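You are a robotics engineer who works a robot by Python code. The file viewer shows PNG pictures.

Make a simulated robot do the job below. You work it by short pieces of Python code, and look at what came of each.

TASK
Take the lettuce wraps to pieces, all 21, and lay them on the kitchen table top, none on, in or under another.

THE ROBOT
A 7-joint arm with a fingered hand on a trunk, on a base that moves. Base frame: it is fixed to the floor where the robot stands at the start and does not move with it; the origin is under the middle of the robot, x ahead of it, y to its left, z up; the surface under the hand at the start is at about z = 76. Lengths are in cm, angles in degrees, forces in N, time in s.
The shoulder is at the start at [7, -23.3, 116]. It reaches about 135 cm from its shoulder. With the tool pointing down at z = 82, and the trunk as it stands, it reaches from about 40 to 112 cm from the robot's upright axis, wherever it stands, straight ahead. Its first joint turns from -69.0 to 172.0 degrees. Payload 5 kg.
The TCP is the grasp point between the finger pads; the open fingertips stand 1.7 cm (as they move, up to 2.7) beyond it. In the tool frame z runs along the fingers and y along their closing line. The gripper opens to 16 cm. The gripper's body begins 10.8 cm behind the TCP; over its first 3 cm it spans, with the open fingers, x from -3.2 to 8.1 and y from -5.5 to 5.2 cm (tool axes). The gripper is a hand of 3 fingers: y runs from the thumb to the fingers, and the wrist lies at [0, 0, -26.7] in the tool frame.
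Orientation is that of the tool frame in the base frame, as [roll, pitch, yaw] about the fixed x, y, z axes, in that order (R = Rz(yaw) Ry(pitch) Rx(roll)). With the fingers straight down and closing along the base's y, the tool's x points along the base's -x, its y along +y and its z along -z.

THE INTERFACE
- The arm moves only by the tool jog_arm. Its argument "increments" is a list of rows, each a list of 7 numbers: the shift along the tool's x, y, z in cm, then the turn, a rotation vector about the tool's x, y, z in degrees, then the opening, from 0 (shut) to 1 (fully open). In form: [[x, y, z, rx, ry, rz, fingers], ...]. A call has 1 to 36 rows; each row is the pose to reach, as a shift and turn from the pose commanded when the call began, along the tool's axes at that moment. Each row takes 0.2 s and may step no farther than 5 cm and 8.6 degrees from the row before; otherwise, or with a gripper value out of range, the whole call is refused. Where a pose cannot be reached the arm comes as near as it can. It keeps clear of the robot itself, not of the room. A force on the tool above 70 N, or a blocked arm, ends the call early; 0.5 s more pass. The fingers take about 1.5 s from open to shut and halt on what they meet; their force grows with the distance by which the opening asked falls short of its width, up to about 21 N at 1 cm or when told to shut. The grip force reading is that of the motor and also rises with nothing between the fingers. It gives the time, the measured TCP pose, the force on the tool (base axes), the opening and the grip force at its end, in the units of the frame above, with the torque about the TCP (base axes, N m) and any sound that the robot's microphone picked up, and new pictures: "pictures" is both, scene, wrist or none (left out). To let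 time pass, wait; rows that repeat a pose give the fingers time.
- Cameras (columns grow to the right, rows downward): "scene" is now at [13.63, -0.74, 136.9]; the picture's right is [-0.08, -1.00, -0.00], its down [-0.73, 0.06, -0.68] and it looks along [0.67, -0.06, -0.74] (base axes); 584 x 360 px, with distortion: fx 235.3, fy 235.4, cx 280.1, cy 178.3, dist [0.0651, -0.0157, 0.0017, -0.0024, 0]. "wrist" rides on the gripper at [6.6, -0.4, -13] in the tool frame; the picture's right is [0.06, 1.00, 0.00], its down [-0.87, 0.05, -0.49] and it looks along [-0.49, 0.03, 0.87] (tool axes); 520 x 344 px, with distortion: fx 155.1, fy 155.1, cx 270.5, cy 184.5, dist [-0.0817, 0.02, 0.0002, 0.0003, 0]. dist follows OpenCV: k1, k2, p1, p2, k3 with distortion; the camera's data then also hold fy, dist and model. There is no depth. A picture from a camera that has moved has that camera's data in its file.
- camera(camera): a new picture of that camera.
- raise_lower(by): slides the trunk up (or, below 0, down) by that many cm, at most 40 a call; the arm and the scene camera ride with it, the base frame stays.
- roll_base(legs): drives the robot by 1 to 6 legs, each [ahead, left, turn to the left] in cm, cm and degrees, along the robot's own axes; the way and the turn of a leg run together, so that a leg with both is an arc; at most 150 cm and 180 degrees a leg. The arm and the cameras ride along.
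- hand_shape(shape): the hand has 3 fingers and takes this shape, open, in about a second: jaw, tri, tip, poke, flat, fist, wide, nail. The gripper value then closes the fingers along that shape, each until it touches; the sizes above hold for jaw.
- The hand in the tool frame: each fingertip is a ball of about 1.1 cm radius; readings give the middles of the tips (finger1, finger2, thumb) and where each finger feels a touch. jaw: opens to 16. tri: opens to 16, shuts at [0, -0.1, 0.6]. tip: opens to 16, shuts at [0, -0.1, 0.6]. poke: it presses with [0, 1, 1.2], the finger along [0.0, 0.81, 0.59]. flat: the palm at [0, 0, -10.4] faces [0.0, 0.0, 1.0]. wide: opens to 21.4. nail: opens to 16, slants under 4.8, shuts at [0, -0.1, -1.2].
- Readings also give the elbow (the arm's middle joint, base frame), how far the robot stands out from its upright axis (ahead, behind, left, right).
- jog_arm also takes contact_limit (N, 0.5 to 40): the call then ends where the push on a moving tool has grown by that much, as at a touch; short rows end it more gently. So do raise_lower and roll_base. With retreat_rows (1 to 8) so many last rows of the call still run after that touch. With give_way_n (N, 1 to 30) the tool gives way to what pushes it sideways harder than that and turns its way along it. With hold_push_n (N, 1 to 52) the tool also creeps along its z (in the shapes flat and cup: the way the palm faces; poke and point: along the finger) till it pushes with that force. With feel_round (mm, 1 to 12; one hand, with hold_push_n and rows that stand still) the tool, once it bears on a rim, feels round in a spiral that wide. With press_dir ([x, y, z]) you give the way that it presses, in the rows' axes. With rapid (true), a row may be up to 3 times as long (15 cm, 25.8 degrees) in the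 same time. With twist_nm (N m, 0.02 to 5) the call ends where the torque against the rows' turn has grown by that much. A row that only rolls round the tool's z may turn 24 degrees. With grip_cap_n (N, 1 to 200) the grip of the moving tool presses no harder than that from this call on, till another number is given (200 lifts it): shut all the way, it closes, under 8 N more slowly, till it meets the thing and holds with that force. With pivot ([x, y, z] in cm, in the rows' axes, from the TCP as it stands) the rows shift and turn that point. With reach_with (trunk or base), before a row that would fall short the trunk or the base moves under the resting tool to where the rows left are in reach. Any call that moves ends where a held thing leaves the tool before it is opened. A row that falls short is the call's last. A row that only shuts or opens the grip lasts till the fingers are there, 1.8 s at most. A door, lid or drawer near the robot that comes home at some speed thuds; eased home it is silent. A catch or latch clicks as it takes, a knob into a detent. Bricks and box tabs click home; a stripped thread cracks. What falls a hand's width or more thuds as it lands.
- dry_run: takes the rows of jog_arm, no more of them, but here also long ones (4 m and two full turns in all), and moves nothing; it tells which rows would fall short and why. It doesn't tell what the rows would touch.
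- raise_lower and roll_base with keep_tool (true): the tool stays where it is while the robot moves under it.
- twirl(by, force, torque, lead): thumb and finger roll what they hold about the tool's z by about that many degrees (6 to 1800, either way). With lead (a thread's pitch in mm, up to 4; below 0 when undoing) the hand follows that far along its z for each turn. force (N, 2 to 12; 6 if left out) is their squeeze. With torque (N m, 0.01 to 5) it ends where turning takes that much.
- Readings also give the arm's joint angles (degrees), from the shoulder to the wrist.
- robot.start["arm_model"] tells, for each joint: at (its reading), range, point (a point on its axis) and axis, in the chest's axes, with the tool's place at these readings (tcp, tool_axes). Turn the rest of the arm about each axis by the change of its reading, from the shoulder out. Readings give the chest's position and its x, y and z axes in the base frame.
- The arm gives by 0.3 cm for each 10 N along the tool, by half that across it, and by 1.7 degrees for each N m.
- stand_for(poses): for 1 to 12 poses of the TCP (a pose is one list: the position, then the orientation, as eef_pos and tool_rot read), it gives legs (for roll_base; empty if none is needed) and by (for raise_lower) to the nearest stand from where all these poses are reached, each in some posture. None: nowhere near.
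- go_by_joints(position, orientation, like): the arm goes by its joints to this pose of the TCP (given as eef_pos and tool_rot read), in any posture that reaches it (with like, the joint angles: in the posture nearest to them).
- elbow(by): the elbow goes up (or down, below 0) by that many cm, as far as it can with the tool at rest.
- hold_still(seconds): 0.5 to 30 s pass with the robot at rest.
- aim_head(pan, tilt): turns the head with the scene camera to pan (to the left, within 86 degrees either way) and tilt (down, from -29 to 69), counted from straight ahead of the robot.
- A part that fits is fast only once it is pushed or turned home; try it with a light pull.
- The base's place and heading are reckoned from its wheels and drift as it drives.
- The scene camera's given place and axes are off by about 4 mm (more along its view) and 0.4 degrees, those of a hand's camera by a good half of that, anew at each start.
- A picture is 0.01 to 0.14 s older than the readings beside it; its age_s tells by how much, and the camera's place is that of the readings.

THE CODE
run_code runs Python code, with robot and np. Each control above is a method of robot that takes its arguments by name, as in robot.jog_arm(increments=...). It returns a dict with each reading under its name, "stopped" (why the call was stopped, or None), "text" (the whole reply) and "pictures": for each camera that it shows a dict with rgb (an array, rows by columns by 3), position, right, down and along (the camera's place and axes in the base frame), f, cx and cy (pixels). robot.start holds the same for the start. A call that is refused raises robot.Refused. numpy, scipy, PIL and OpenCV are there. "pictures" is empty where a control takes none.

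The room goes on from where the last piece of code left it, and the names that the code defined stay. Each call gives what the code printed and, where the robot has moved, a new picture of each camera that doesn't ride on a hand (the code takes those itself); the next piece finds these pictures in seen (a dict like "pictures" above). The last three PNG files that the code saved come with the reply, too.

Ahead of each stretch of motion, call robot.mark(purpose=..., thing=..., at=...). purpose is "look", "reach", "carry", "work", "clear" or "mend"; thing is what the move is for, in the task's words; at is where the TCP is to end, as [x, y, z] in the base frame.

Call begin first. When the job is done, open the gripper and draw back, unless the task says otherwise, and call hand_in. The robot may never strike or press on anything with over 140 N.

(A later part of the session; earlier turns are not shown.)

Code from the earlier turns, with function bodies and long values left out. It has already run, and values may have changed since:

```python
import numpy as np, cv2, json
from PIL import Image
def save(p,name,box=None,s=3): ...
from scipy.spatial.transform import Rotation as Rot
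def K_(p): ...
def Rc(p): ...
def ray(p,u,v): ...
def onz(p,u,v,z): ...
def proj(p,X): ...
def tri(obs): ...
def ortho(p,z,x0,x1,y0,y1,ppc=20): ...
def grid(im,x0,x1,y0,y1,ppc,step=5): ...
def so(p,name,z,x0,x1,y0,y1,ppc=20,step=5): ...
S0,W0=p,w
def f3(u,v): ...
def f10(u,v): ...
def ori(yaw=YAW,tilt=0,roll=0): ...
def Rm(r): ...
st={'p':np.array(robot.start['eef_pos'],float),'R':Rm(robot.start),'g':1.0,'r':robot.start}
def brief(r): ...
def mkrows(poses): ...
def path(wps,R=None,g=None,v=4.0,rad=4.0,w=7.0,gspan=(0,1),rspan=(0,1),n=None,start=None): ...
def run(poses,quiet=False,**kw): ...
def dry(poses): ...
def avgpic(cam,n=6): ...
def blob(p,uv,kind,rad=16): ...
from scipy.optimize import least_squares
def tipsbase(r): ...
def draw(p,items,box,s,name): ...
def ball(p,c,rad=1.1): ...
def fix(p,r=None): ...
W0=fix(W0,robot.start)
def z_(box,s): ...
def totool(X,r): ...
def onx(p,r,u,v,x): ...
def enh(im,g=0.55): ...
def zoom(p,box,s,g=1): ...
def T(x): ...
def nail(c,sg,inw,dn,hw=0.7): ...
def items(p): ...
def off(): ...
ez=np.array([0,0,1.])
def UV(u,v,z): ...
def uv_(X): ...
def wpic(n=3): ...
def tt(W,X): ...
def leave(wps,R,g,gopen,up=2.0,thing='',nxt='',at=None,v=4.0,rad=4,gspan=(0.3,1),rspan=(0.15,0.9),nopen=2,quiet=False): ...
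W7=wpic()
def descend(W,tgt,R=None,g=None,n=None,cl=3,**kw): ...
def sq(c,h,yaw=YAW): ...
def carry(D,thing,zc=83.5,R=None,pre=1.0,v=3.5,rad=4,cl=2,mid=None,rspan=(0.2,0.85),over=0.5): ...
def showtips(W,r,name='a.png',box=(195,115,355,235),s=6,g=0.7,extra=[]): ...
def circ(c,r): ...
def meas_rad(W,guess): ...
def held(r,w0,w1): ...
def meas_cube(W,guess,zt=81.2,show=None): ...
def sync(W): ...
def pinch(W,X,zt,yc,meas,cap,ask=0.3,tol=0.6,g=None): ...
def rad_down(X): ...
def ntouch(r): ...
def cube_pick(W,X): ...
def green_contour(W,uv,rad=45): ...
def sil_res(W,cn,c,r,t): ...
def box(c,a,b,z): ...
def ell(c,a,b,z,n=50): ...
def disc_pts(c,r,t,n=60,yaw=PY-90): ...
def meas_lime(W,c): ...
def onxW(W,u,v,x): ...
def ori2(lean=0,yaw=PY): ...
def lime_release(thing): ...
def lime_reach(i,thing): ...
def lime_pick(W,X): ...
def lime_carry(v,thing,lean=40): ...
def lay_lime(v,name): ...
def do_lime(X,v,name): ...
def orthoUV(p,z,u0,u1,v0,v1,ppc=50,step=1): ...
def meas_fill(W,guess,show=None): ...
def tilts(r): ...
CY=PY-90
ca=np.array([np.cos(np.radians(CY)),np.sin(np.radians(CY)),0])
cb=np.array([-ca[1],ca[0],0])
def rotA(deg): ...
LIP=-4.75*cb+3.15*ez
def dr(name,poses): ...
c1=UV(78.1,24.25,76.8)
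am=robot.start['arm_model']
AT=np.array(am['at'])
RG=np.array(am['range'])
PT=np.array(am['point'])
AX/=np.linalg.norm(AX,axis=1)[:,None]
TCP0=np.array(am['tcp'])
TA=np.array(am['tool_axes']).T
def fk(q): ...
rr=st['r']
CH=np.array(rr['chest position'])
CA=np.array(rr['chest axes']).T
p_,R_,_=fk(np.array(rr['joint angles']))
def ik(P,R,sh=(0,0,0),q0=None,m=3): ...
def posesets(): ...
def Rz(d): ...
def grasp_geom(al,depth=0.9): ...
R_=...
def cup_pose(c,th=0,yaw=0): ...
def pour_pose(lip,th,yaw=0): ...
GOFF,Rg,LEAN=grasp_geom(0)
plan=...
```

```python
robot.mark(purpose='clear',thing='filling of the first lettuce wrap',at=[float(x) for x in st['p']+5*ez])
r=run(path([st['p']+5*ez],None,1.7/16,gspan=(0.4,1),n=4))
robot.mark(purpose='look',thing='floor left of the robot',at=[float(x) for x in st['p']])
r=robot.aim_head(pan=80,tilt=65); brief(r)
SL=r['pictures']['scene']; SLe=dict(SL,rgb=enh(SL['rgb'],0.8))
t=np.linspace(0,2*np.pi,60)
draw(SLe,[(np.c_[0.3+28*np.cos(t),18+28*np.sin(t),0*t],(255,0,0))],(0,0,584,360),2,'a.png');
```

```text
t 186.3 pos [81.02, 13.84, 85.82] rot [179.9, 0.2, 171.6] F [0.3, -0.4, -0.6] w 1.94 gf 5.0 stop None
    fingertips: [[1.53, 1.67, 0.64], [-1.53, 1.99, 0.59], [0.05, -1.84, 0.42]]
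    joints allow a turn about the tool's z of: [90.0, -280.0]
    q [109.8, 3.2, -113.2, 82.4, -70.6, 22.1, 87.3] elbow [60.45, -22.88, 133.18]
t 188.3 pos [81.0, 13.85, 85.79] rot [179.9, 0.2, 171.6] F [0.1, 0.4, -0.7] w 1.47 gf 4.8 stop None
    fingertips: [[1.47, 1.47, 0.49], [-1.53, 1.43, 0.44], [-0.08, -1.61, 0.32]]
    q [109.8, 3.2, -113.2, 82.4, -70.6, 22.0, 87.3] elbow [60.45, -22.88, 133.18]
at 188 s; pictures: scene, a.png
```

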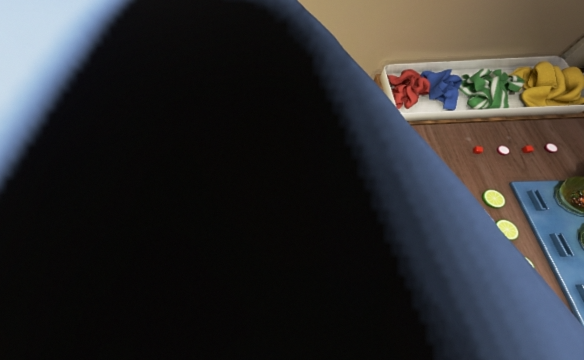

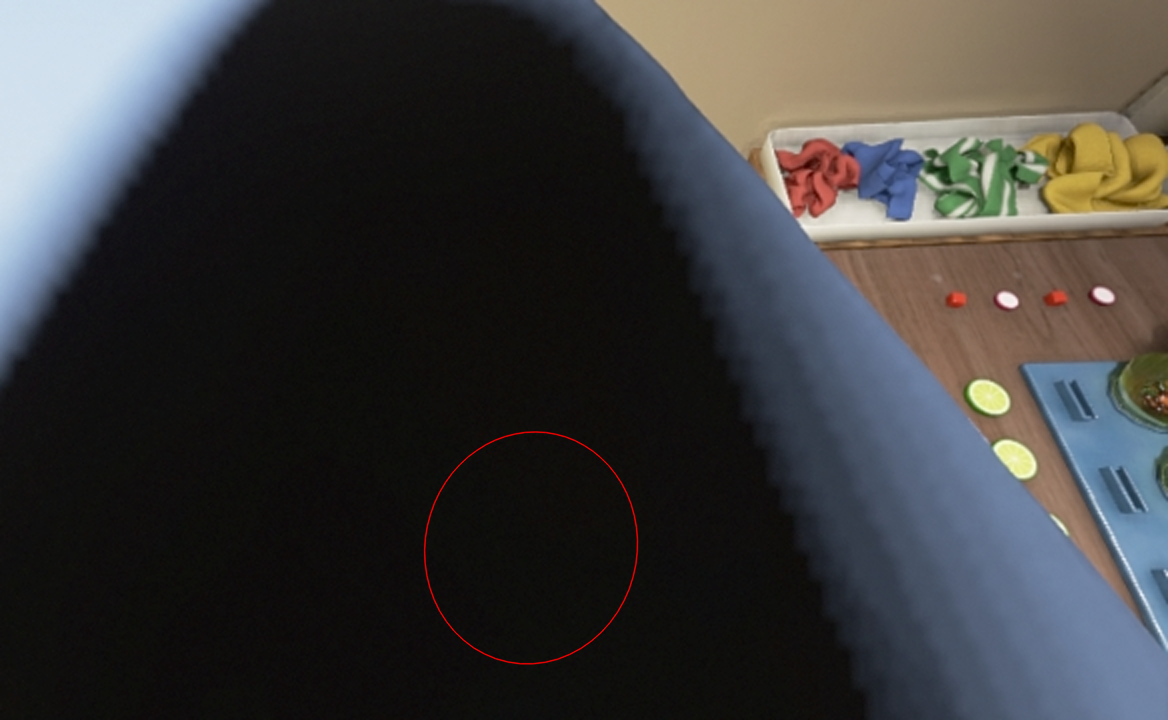

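```python
r=robot.aim_head(pan=-15,tilt=50)
Pg,_=cup_pose(c1)
robot.mark(purpose='reach',thing='lettuce leaf of the first lettuce wrap',at=[float(x) for x in Pg])
r=robot.roll_base(legs=[[0,18,0]]); brief(r); print(r['robot x, y, heading'])
st['p'],st['R'],st['r']=np.array(r['eef_pos'],float),Rm(r),r
W=wpic(3); W22=W; save(W,'a.png',s=2.5)
Image.fromarray(np.hstack([orthoUV(dict(P,rgb=enh(P['rgb'],0.7)),76.8,62,88,17,43,26,2) for P in (W22,W7)])).save('b.png')
```

```text
t 192.0 pos [80.79, 32.08, 85.86] rot [179.8, 0.2, 171.6] F [0.6, -0.2, 0.5] w 1.73 gf 0.1 stop None
    fingertips: [[1.51, 1.92, 0.64], [-1.49, 1.93, 0.56], [0.03, -2.0, 0.5]]
    q [109.8, 3.2, -113.2, 82.4, -70.6, 22.0, 87.3] elbow [60.43, -4.4, 133.27]
[-0.12, 18.74, 0.1]
at 192 s; pictures: scene, a.png, b.png
```

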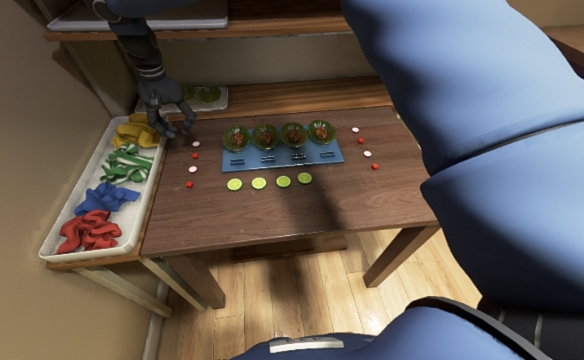

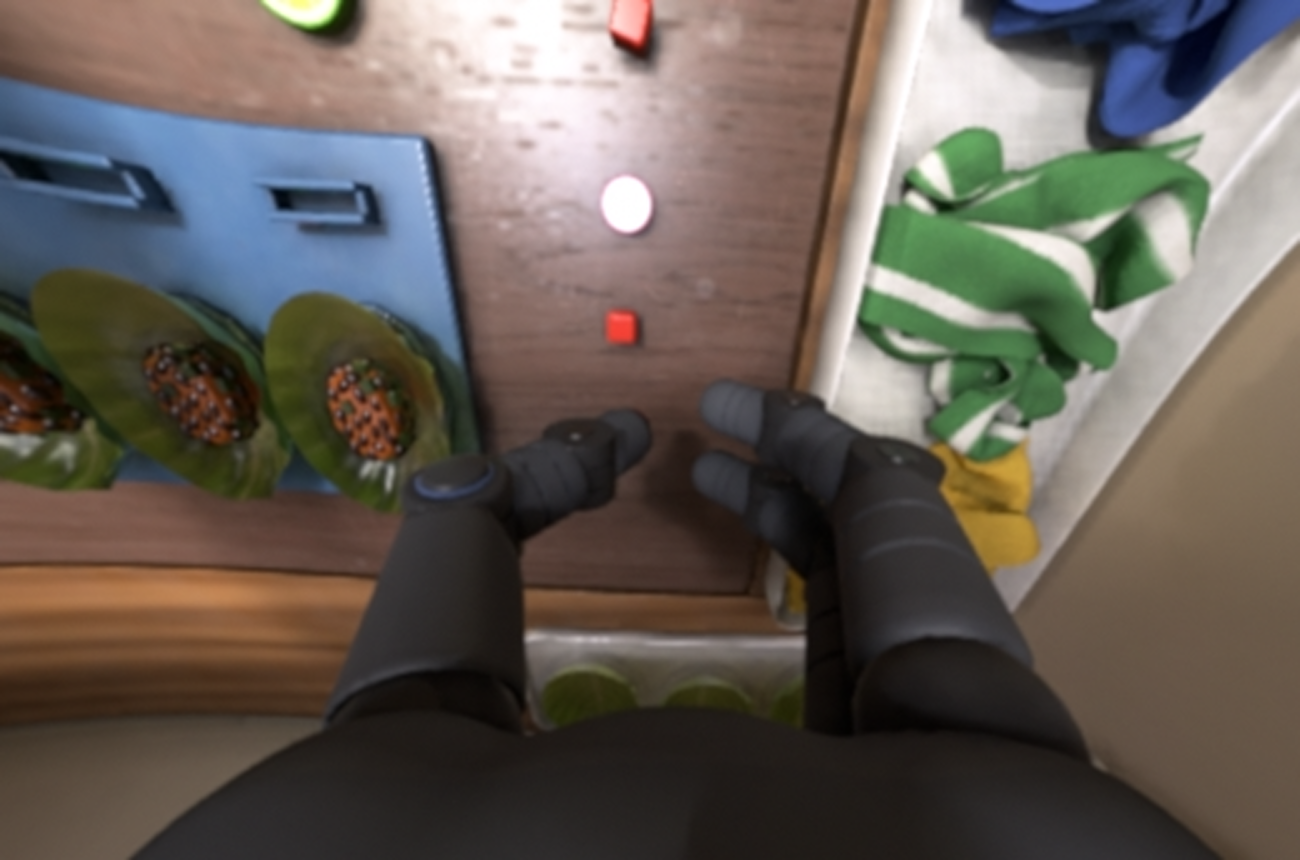

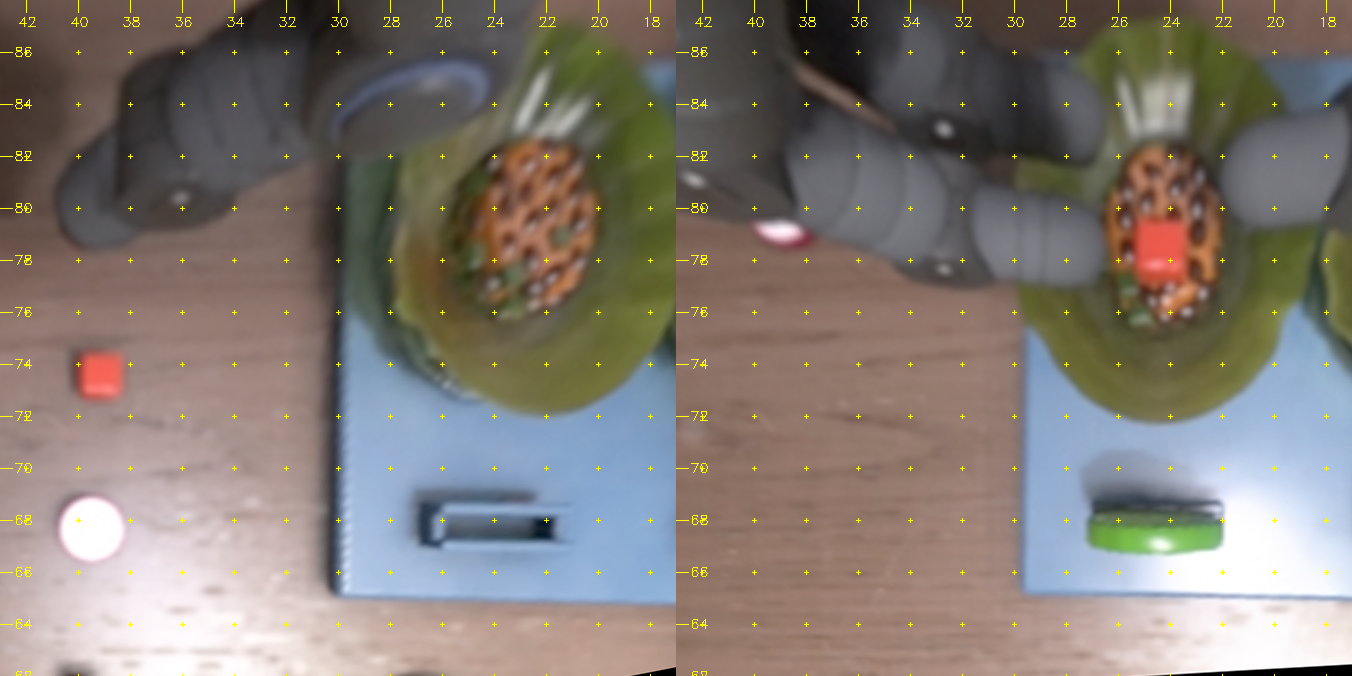

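```python
CH=np.array(st['r']['chest position']); CA=np.array(st['r']['chest axes']).T
c1=UV(78.1,24.35,76.8); Pg,Rg_=cup_pose(c1)
pre=Pg+0.25*Rg_[:,1]-3.2*Rg_[:,2]
ps=path([pre],Rg_,1.6/16,rspan=(0,0.9)); dry(ps)
r=run(ps)
W=wpic(3); W23=W
def cup_rings(c,M=np.eye(3)):
    t=np.linspace(0,2*np.pi,60)[:,None]
    return [(c+(6.5*np.cos(t)*ca+4.68*np.sin(t)*cb+3.17*ez)@M.T,(255,255,0)),(c+(3.6*np.cos(t)*ca+2.6*np.sin(t)*cb+0.3*ez)@M.T,(255,0,255))]
showtips(W,r,'b.png',box=(160,80,380,240),s=6,g=0.6,extra=cup_rings(c1))
```

```text
every row is in reach
fingertips at the last pose, as now bent (base frame): [[80.3, 22.3, 80.6], [83.2, 21.8, 80.6], [81.3, 19.0, 83.0]]
t 194.3 pos [81.72, 20.83, 82.08] rot [-144.6, -0.2, 171.5] F [-0.2, 0.3, 0.8] w 1.63 gf 0.0 stop None
    fingertips: [[1.5, 1.78, 0.58], [-1.49, 1.93, 0.56], [0.03, -2.0, 0.5]]
    joints allow a turn about the tool's z of: [100.0, -240.0]
    q [113.0, -18.5, -143.8, 68.6, -82.0, 39.8, 74.3] elbow [56.53, 14.88, 133.62]
at 194 s; pictures: scene, b.png
```

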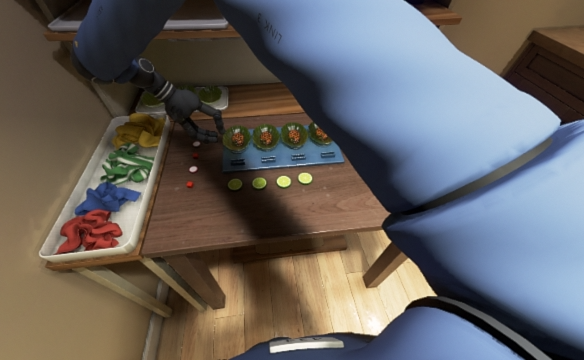

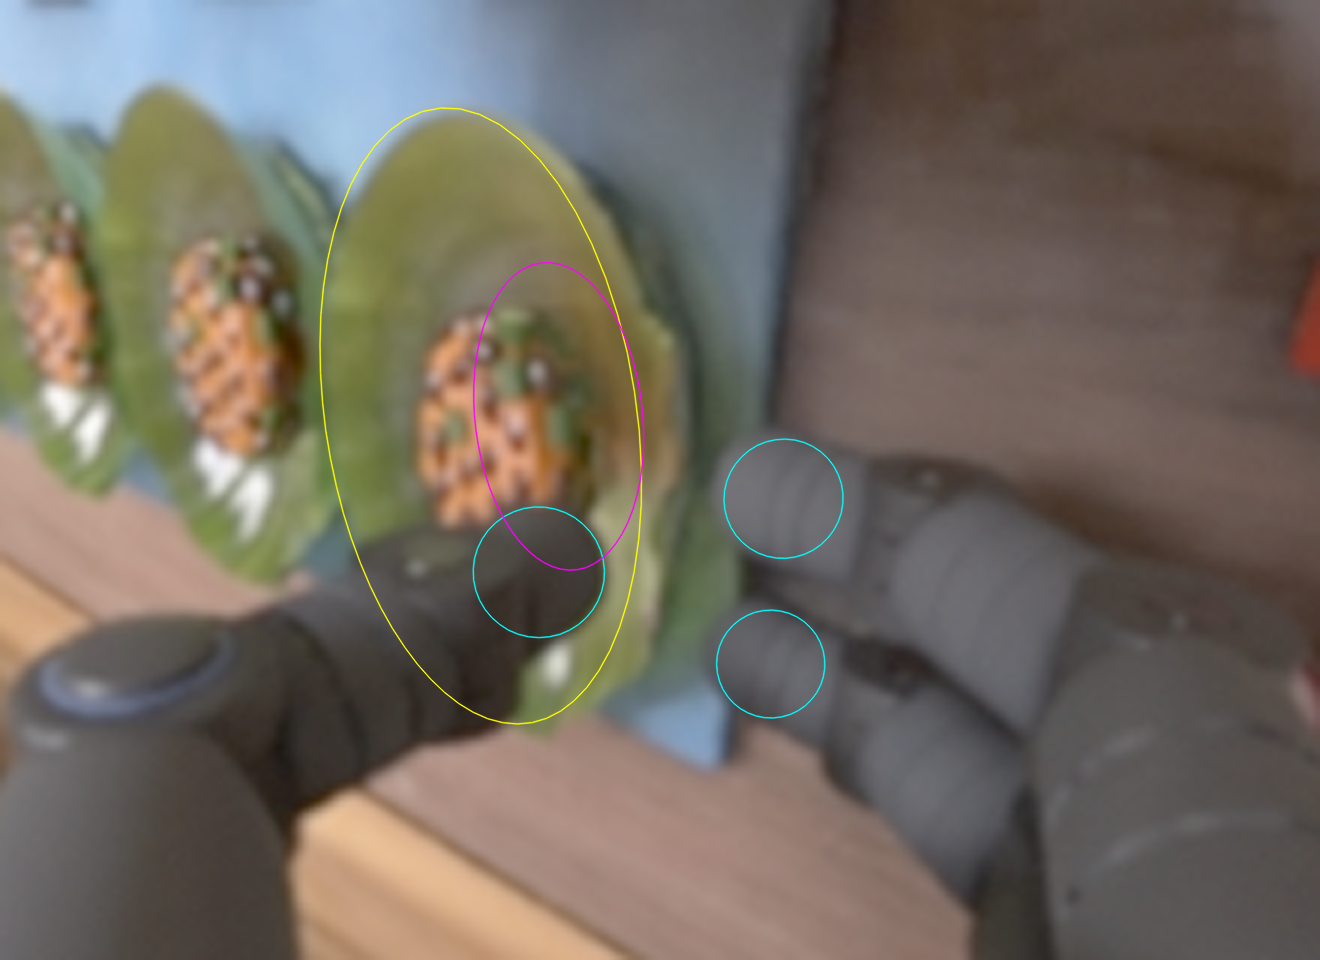

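```python
c1=UV(78.25,24.45,76.8); Pg,Rg_=cup_pose(c1)
r=run(path([Pg+0.15*Rg_[:,1]],n=5),contact_limit=2.5)
P=st['p'].copy()
r=run([(P,st['R'],0.0)]*2,grip_cap_n=10); tilts(r)
W=wpic(3); W24=W
showtips(W,r,'b.png',box=(160,80,380,240),s=6,g=0.6,extra=cup_rings(c1))
```

```text
t 196.2 pos [81.55, 19.23, 79.84] rot [-144.8, -0.3, 171.7] F [0.3, -0.4, -0.3] w 1.62 gf 0.1 stop None
    fingertips: [[1.5, 1.78, 0.58], [-1.49, 1.93, 0.56], [0.03, -2.0, 0.5]]
    joints allow a turn about the tool's z of: [90.0, -250.0]
    q [112.0, -17.2, -144.4, 70.5, -79.8, 38.1, 76.5] elbow [57.3, 14.0, 132.57]
t 197.5 pos [81.57, 19.18, 79.81] rot [-144.8, -0.3, 171.7] F [0.8, -0.4, -0.4] w 0.16 gf 9.8 stop None
    mean force: [0.04, -0.05, 0.17]
    fingertips: [[1.52, 1.06, 0.54], [-1.53, 1.1, 0.6], [0.0, -1.0, 0.4]]
    touch: [[1.54, 0.26, 0.73], [-1.48, 0.28, 0.67], [0.02, -0.14, 0.3]]
    joints allow a turn about the tool's z of: [90.0, -250.0]
    q [112.0, -17.2, -144.4, 70.5, -79.7, 38.1, 76.5] elbow [57.12, 13.96, 132.86]
tilts [(13, np.float64(0.82)), (5, np.float64(0.82)), (-7, np.float64(0.87))]
at 198 s; pictures: scene, b.png
```

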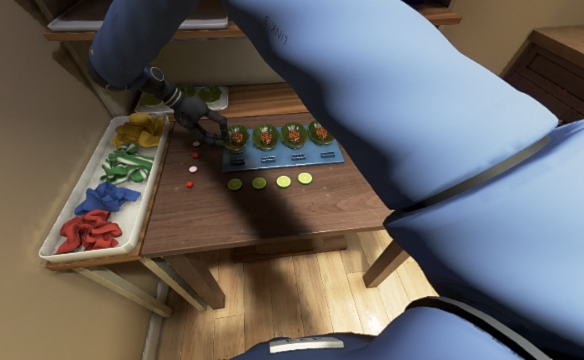

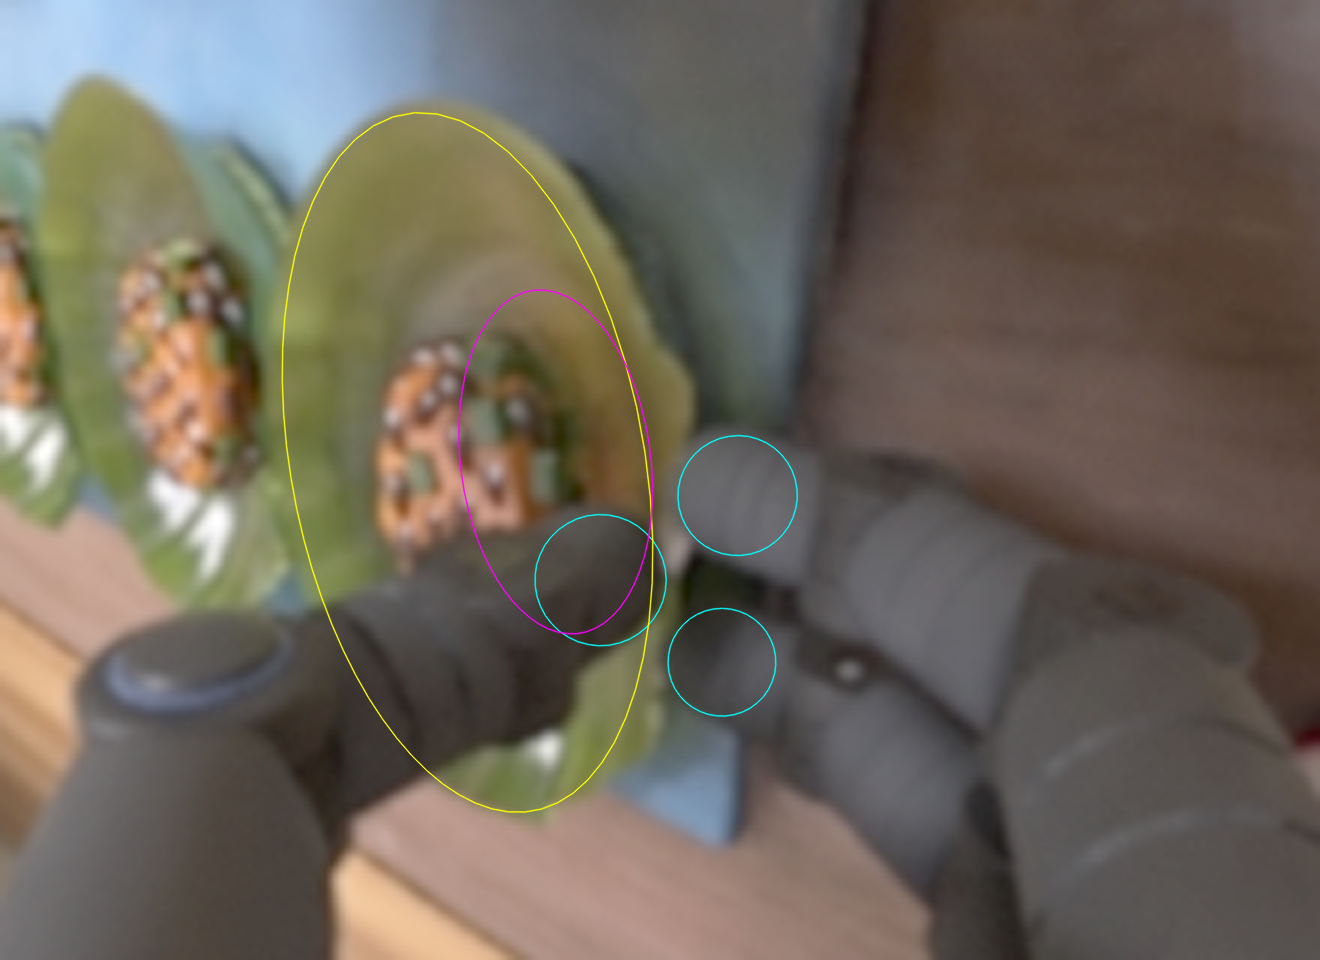

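```python
def cup_carry(lipuv,thing,th=15):
    lip=UV(*lipuv,80.6); Pe,Re=pour_pose(lip,th)
    robot.mark(purpose='carry',thing=thing,at=[float(x) for x in pour_pose(UV(*lipuv,76.5),90)[0]])
    p=st['p']; z=p[2]+5.0
    ps=path([np.r_[p[:2],z],np.r_[Pe[:2]+0.15*(p[:2]-Pe[:2]),z],Pe],Re,rad=2.5,v=3.0,rspan=(0.12,0.9))
    dry(ps)
    return run(ps)
r=cup_carry((48.5,8),'filling of the first lettuce wrap'); tilts(r)
W=wpic(3); W25=W
def held_rings(W):
    M=W['Rt']@Rg.T; return cup_rings(np.zeros(3),M),W['tcp']-M@GOFF
def show_cup(W,r,name='b.png',s=5):
    it,c=held_rings(W); return showtips(W,r,name,box=(130,70,380,250),s=s,g=0.6,extra=[(p+c,col) for p,col in it])
show_cup(W,r);
```

```text
every row is in reach
fingertips at the last pose, as now bent (base frame): [[49.2, 11.8, 81.9], [52.1, 11.4, 81.9], [50.4, 9.7, 82.8]]
t 201.4 pos [50.45, 10.82, 82.94] rot [-159.8, -0.2, 171.9] F [-0.3, -0.2, -1.0] w 0.08 gf 9.9 stop None
    fingertips: [[1.52, 1.06, 0.54], [-1.53, 1.1, 0.6], [0.0, -1.0, 0.4]]
    touch: [[1.48, 0.32, 0.73], [-1.47, 0.29, 0.76], [0.02, 0.04, 0.25]]
    joints allow a turn about the tool's z of: [50.0, -290.0]
    q [121.7, 9.2, -122.6, 130.0, -68.5, 18.9, 118.5] elbow [55.82, -10.69, 143.33]
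tilts [(14, np.float64(0.77)), (11, np.float64(0.83)), (-8, np.float64(1.05))]
at 201 s; pictures: scene, b.png
```

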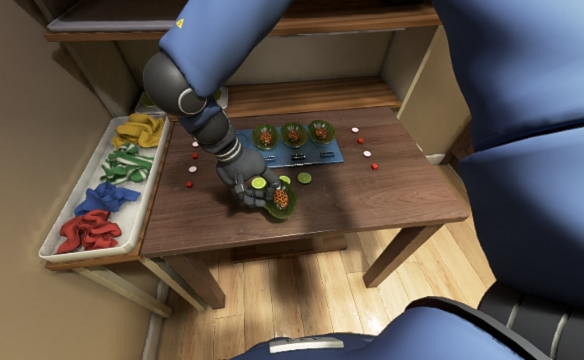

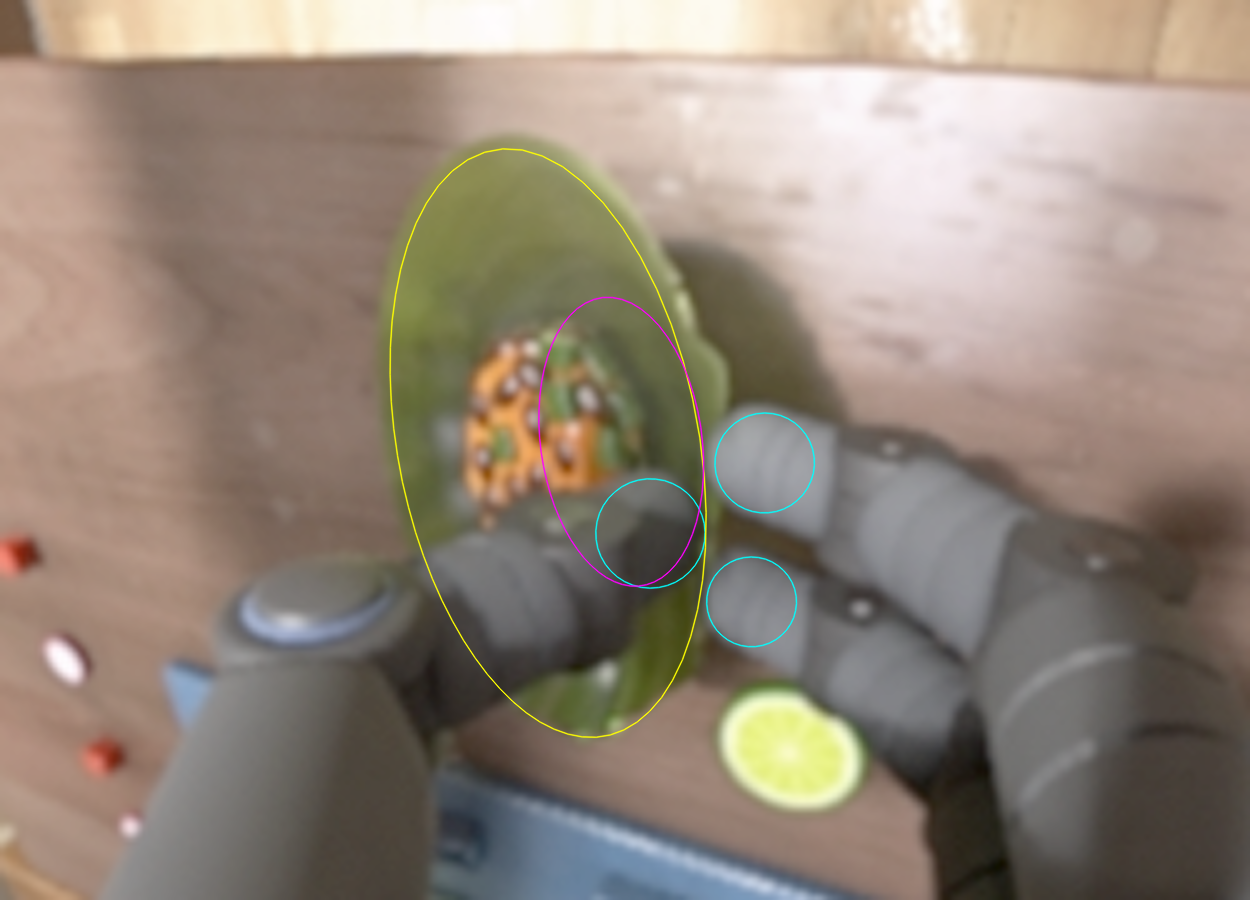

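```python
PROF=[-3.05*cb,-4.85*cb+3.17*ez,3.05*cb]
def low_pose(lipuv,th,gap):
    M=rotA(th); low=min(((M@(p-LIP))[2]) for p in PROF)
    return pour_pose(UV(*lipuv,76+gap-low),th)
def pour_rows(lipuv,th0,th1,gap0,gap1,n,dv=0):
    out=[]
    for k in range(1,n+1):
        s=k/n; s=0.5*s+0.5*(3*s*s-2*s**3); th=th0+(th1-th0)*s
        gs=min(1,s/0.55); gap=gap0+(gap1-gap0)*(1-(1-gs)**2)
        P,R=low_pose((lipuv[0],lipuv[1]+dv*s),th,gap); out.append((P,R,0.0))
    return out
gap0=st['p'][2]-low_pose((48.5,8),15,0)[0][2]; print(gap0)
ps=pour_rows((48.5,8),15,84,gap0,0.35,15); dry(ps)
robot.mark(purpose='work',thing='filling of the first lettuce wrap',at=[float(x) for x in ps[-1][0]])
r=run(ps,contact_limit=3); tilts(r)
W=wpic(3); show_cup(W,r)
S=avgpic('scene',3); uv=proj(S,UV(48.5,8,78))[0].astype(int); Image.fromarray(zoom(S,(uv[0]-50,uv[1]-50,uv[0]+50,uv[1]+40),8,0.7)).save('a.png')
```

```text
1.997326023863721
every row is in reach
fingertips at the last pose, as now bent (base frame): [[48.1, 4.5, 86.1], [51.1, 4.1, 86.1], [49.4, 2.8, 84.7]]
t 206.4 pos [49.27, 3.19, 85.7] rot [131.5, 0.0, 171.8] F [-0.2, 0.1, 0.0] w 0.1 gf 10.4 stop None
    fingertips: [[1.52, 1.06, 0.54], [-1.53, 1.1, 0.6], [0.0, -1.0, 0.4]]
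    touch: [[1.52, 0.23, 0.62], [-1.49, 0.25, 0.53], [0.0, -0.02, 0.4]]
    joints allow a turn about the tool's z of: [100.0, -240.0]
    q [108.4, 76.3, -121.3, 141.8, -32.4, 8.0, 71.7] elbow [23.24, -58.76, 119.46]
tilts [(6, np.float64(0.83)), (-5, np.float64(0.85)), (0, np.float64(0.98))]
at 206 s; pictures: scene, b.png, a.png
```

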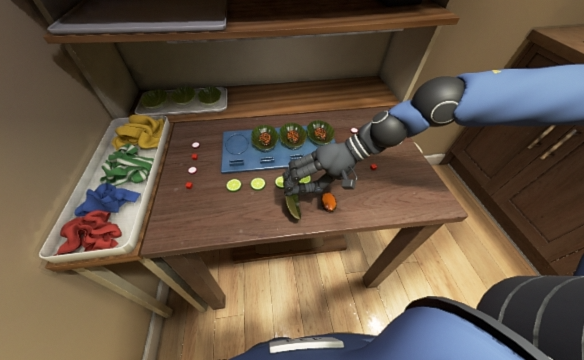

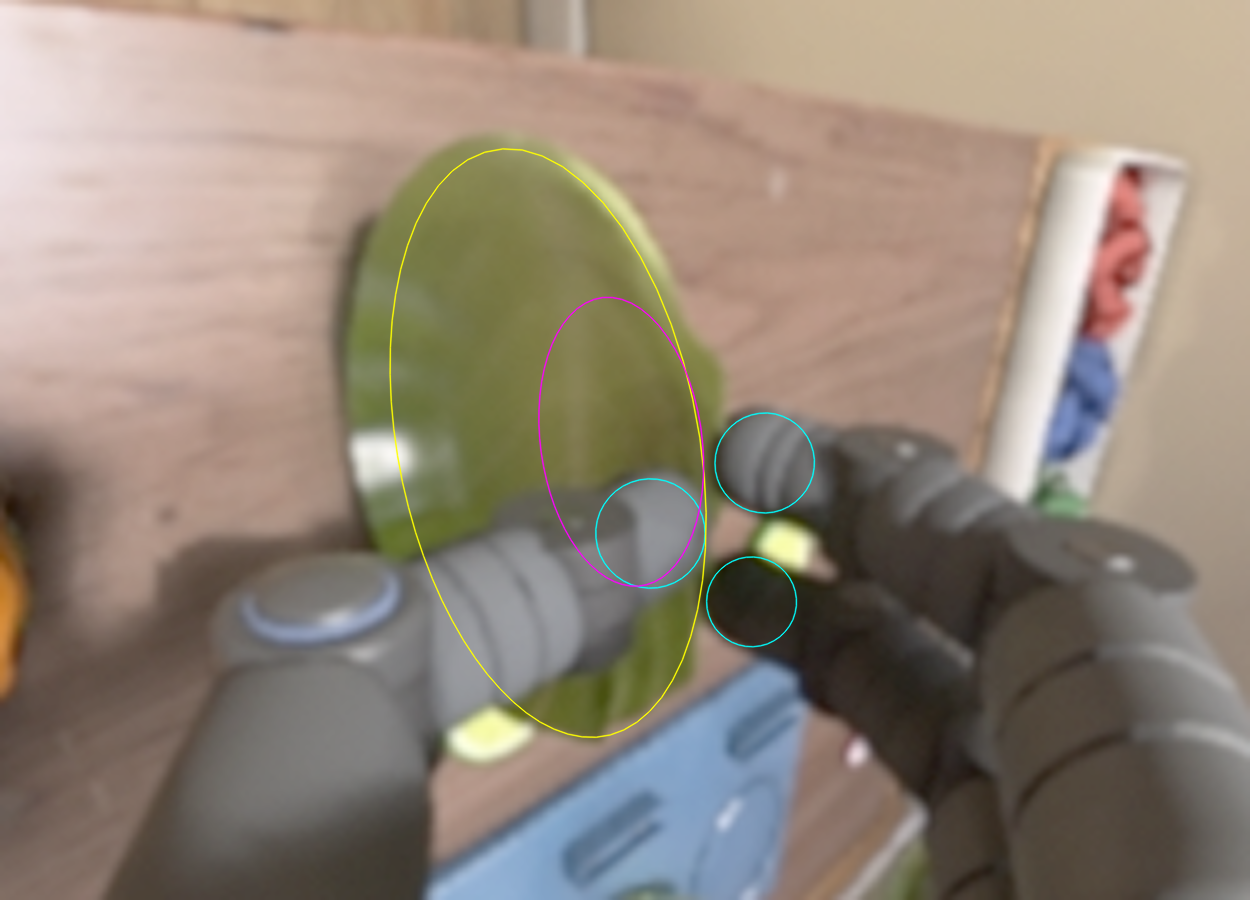

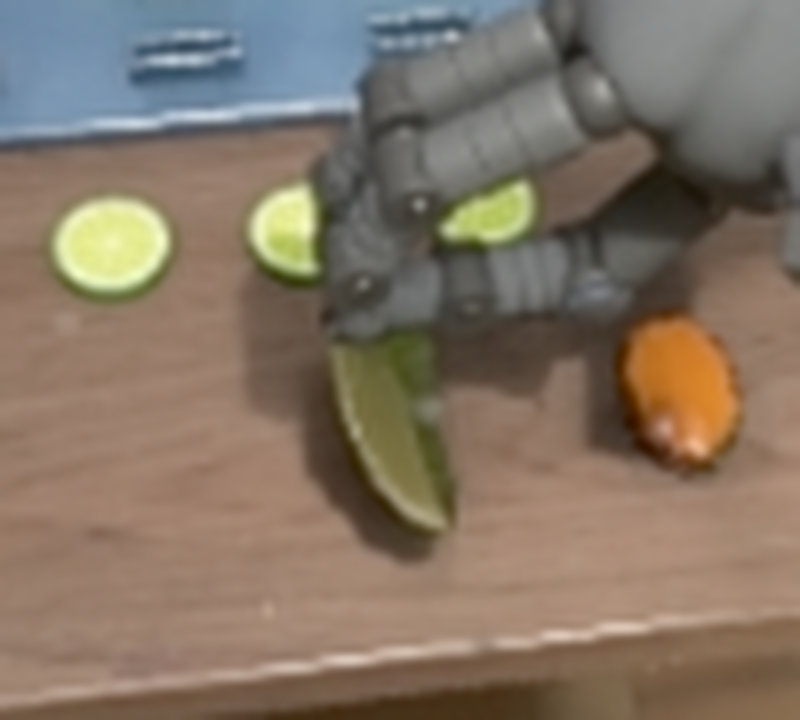

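```python
Image.fromarray(orthoUV(S,77.2,36,96,-45,52,14,5)).save('a.png')
print('cabinet',[np.round(onz(S,*q,0),0) for q in [(472,192),(540,272)]])
def cup_set(cuv,thing,th0,lipuv,dth=6,via=None,n=None):
    c=UV(*cuv,76.0); Pe,_=cup_pose(c); Pe=Pe+0.12*ez; Re=rotA(dth)@Rg
    robot.mark(purpose='carry',thing=thing,at=[float(x) for x in Pe])
    p0=st['p'].copy(); out=[]; n=n or 14
    lift=via or 0.0
    for k in range(1,n+1):
        s=k/n; s=0.4*s+0.6*(3*s*s-2*s**3); th=th0+(dth-th0)*s
        zl=low_pose((0,0),th-dth,0)[0][2]+0.12
        z0=p0[2]-(low_pose((0,0),th0-dth,0)[0][2]+0.12)
        z=zl+z0+(1.0-z0)*s+(0.6+lift)*np.sin(np.pi*s)**0.7
        xy=p0[:2]+(Pe[:2]-p0[:2])*s
        out.append((np.r_[xy,z],rotA(th)@Rg,0.0))
    dry(out); r=run(out)
    assert r['stopped'] is None
    return run(path([Pe-0.6*ez],n=4),contact_limit=2)
r=cup_set((48.5,9.0),'lettuce leaf of the first lettuce wrap',84,(48.5,8)); tilts(r)
W=wpic(3); show_cup(W,r);
```

```text
cabinet [array([  76., -139.,    0.]), array([  22., -133.,    0.])]
every row is in reach
fingertips at the last pose, as now bent (base frame): [[48.6, 8.2, 79.1], [51.6, 7.8, 79.1], [49.9, 6.2, 80.3]]
t 209.6 pos [50.01, 7.42, 80.23] rot [-150.5, 0.0, 171.8] F [0.2, 0.5, -0.3] w 0.1 gf 10.5 stop None
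    fingertips: [[1.52, 1.06, 0.54], [-1.53, 1.1, 0.6], [0.0, -1.0, 0.4]]
    touch: [[1.53, 0.26, 0.58], [-1.54, 0.24, 0.62], [-0.04, 0.0, 0.34]]
    joints allow a turn about the tool's z of: [50.0, -290.0]
    q [118.9, 4.4, -126.9, 128.3, -72.2, 19.5, 118.7] elbow [57.37, -5.97, 140.71]
t 210.8 pos [50.07, 7.35, 78.58] rot [-150.6, 0.0, 171.8] F [0.0, 0.2, -0.2] w 0.1 gf 9.9 stop None
    fingertips: [[1.52, 1.06, 0.54], [-1.53, 1.1, 0.6], [0.0, -1.0, 0.4]]
    touch: [[1.52, 0.25, 0.6], [-1.46, 0.21, 0.64], [0.05, 0.0, 0.4]]
    joints allow a turn about the tool's z of: [50.0, -290.0]
    q [117.3, 4.1, -127.6, 127.8, -72.1, 17.9, 118.8] elbow [57.94, -5.89, 139.48]
tilts [(4, np.float64(0.81)), (3, np.float64(0.89)), (0, np.float64(1.0))]
at 211 s; pictures: scene, a.png, b.png
```

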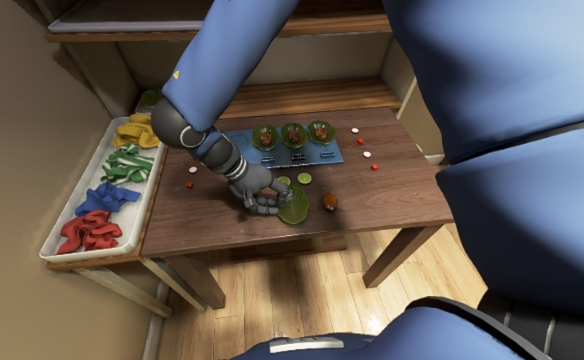

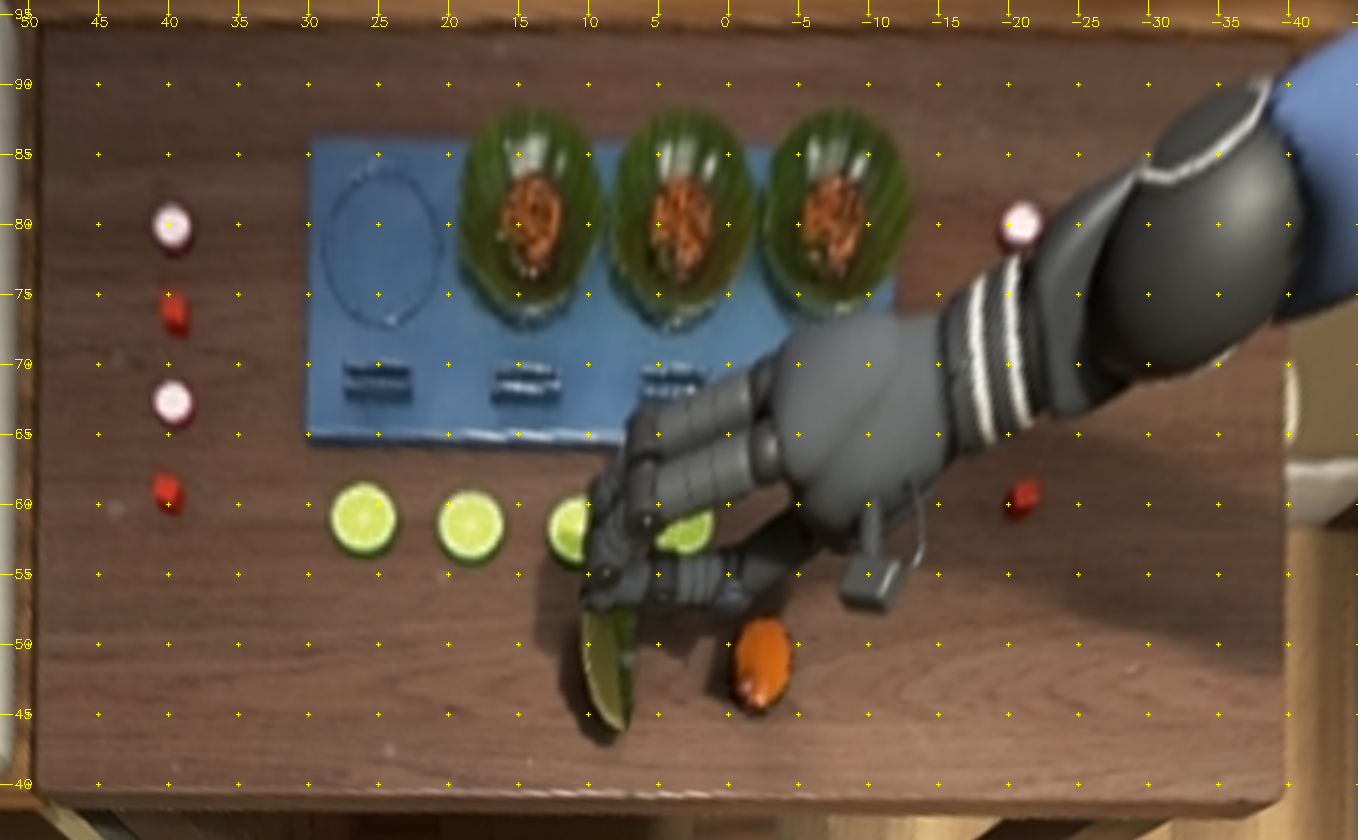

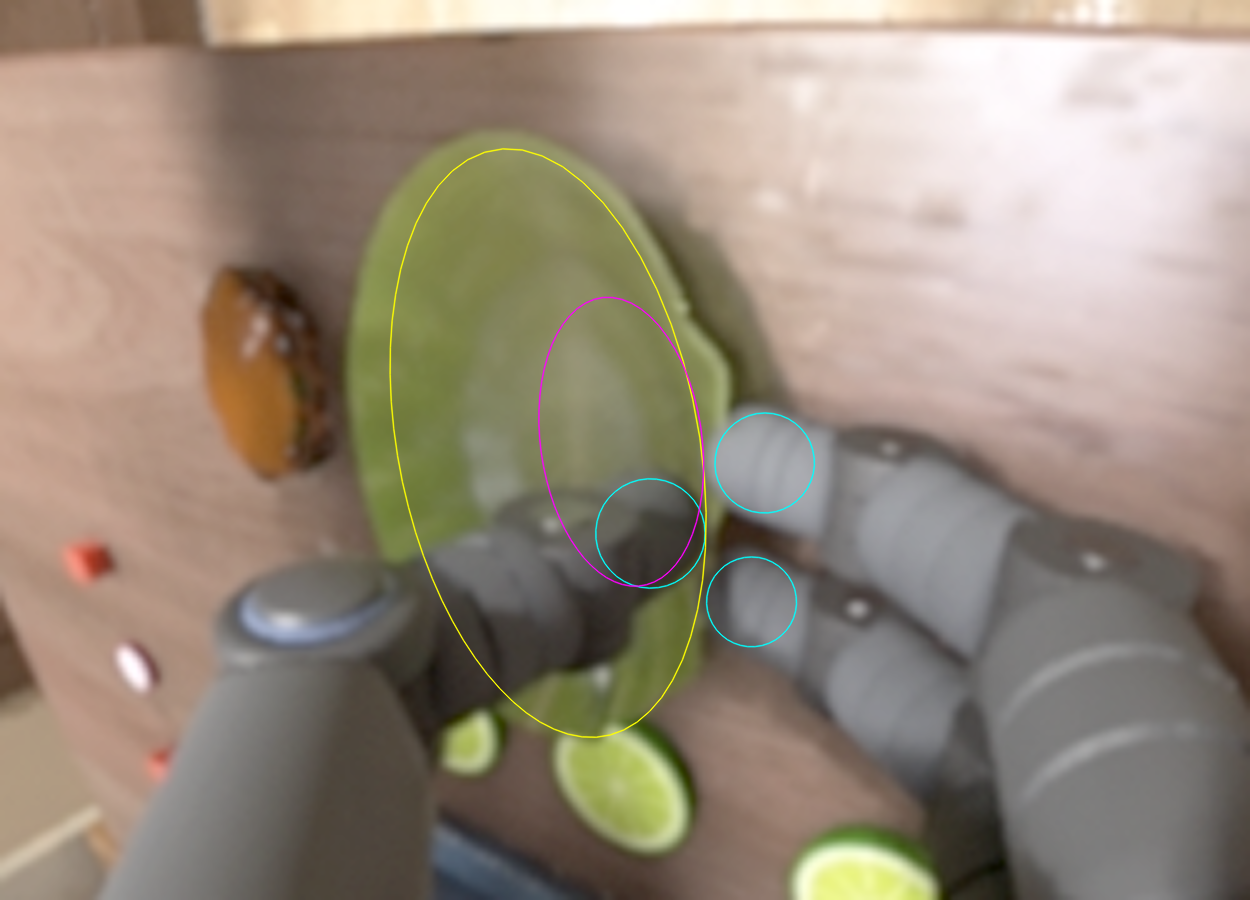

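```python
Wa=W
r=run(path([st['p']-0.5*ez],n=4),contact_limit=1.5); tilts(r)
W=wpic(3)
Image.fromarray(np.hstack([zoom(P_,(170,80,310,230),5,0.6) for P_ in (Wa,W)])).save('a.png')
```

```text
t 212.6 pos [50.04, 7.36, 78.1] rot [-150.6, 0.0, 171.8] F [-0.9, -0.9, 0.9] w 0.06 gf 10.0 stop stopped in row 4: the force on the tool changed by as much as was asked; the commanded pose now lies on the row's line, as far along as the tool got
    fingertips: [[1.52, 1.06, 0.54], [-1.52, 0.97, 0.64], [-0.05, -1.03, 0.48]]
    touch: [[1.5, 0.38, 0.47], [-1.52, 0.19, 0.49], [-0.05, -0.19, 0.62]]
    joints allow a turn about the tool's z of: [50.0, -290.0]
    stopped in row 4: the force on the tool changed by as much as was asked; the commanded pose now lies on the row's line, as far along as the tool got
    q [116.8, 4.0, -127.9, 127.6, -72.1, 17.4, 119.0] elbow [58.43, -5.54, 139.12]
tilts [(-6, np.float64(0.68)), (-11, np.float64(0.79)), (9, np.float64(0.85))]
at 213 s; pictures: scene, a.png
```

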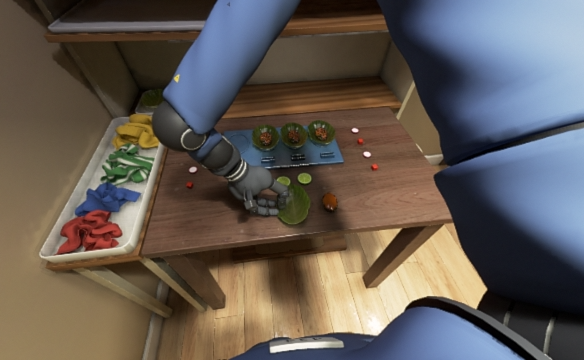

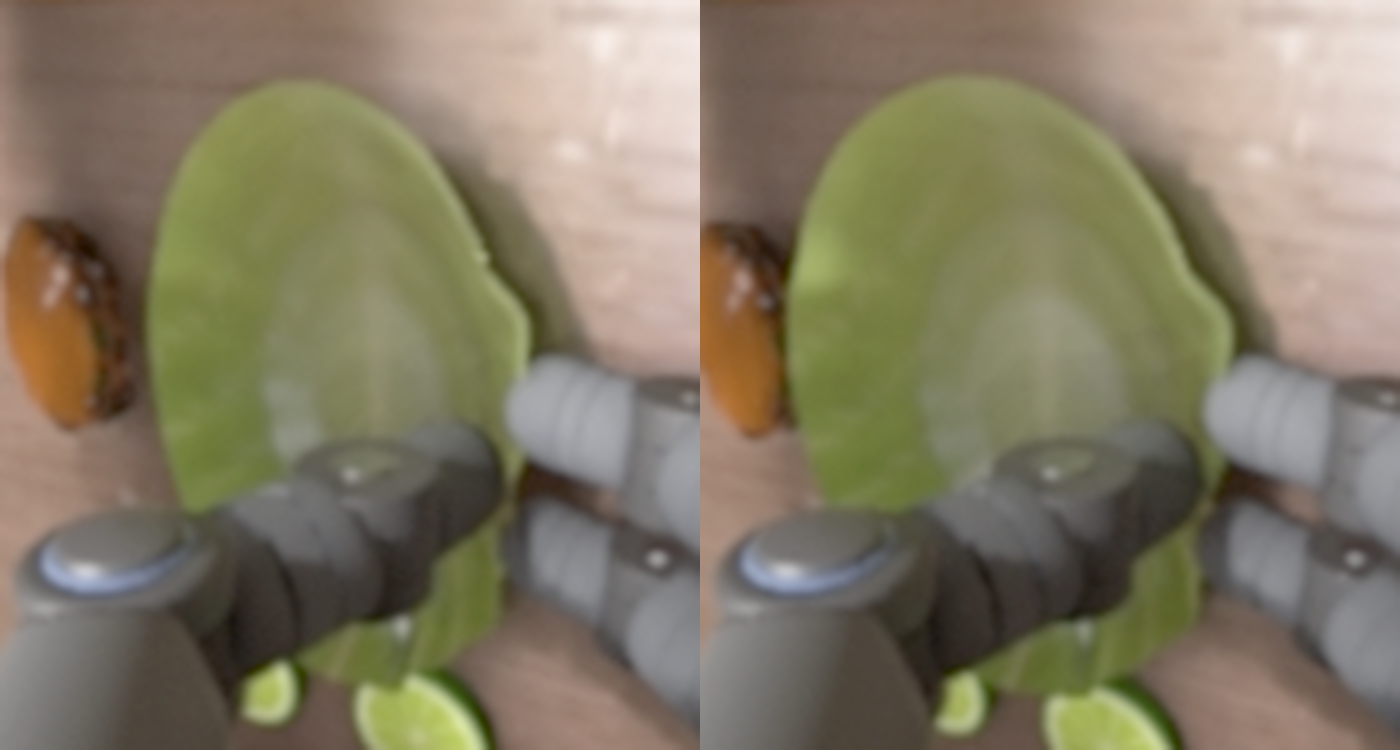

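```python
def cup_release(thing,rise=0.0):
    p,R=st['p'].copy(),st['R']; g=1.7/16; e=p+rise*ez-3.6*R[:,2]+0.15*R[:,1]
    robot.mark(purpose='clear',thing=thing,at=[float(x) for x in e])
    first=[(p+rise*ez,R,0.0)] if rise else []
    return run(first+[(p+rise*ez,R,g)]+path([e],start=(p+rise*ez,R,g),n=4))
def cup_reach(c,thing):
    Pg,Rg_=cup_pose(c); pre=Pg+0.25*Rg_[:,1]-3.2*Rg_[:,2]
    robot.mark(purpose='reach',thing=thing,at=[float(x) for x in Pg])
    p=st['p']
    ps=path([np.r_[p[:2]+0.1*(pre[:2]-p[:2]),85.5],pre-4.0*Rg_[:,2],pre],Rg_,1.6/16,rspan=(0,0.8)); dry(ps)
    r=run(ps); W=wpic(3)
    showtips(W,r,'b.png',box=(160,80,380,240),s=6,g=0.6,extra=cup_rings(c)); return W
r=cup_release('lettuce leaf of the first lettuce wrap',0.6)
c2=UV(78.05,14.15,76.8)
W=cup_reach(c2,'lettuce leaf of the second lettuce wrap'); save(W,'a.png',s=2)
```

```text
t 215.7 pos [50.16, 9.08, 81.94] rot [-150.6, 0.0, 171.8] F [-0.2, 0.1, 0.5] w 1.62 gf 0.0 stop None
    fingertips: [[1.46, 1.9, 0.68], [-1.53, 1.93, 0.69], [-0.02, -2.0, 0.51]]
    joints allow a turn about the tool's z of: [50.0, -290.0]
    q [119.7, 3.8, -124.6, 127.3, -73.5, 21.8, 118.4] elbow [56.98, -5.22, 142.1]
every row is in reach
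fingertips at the last pose, as now bent (base frame): [[78.8, 11.8, 80.5], [81.8, 11.4, 80.5], [79.8, 8.6, 82.9]]
t 218.7 pos [80.23, 10.4, 81.99] rot [-144.9, 0.1, 171.8] F [0.1, -0.4, 0.6] w 1.6 gf 0.0 stop None
    fingertips: [[1.46, 1.9, 0.68], [-1.53, 1.93, 0.69], [-0.02, -2.0, 0.51]]
    joints allow a turn about the tool's z of: [90.0, -250.0]
    q [116.9, -9.3, -144.7, 82.6, -75.2, 33.9, 80.3] elbow [57.24, 6.56, 138.27]
at 219 s; pictures: scene, b.png, a.png
```

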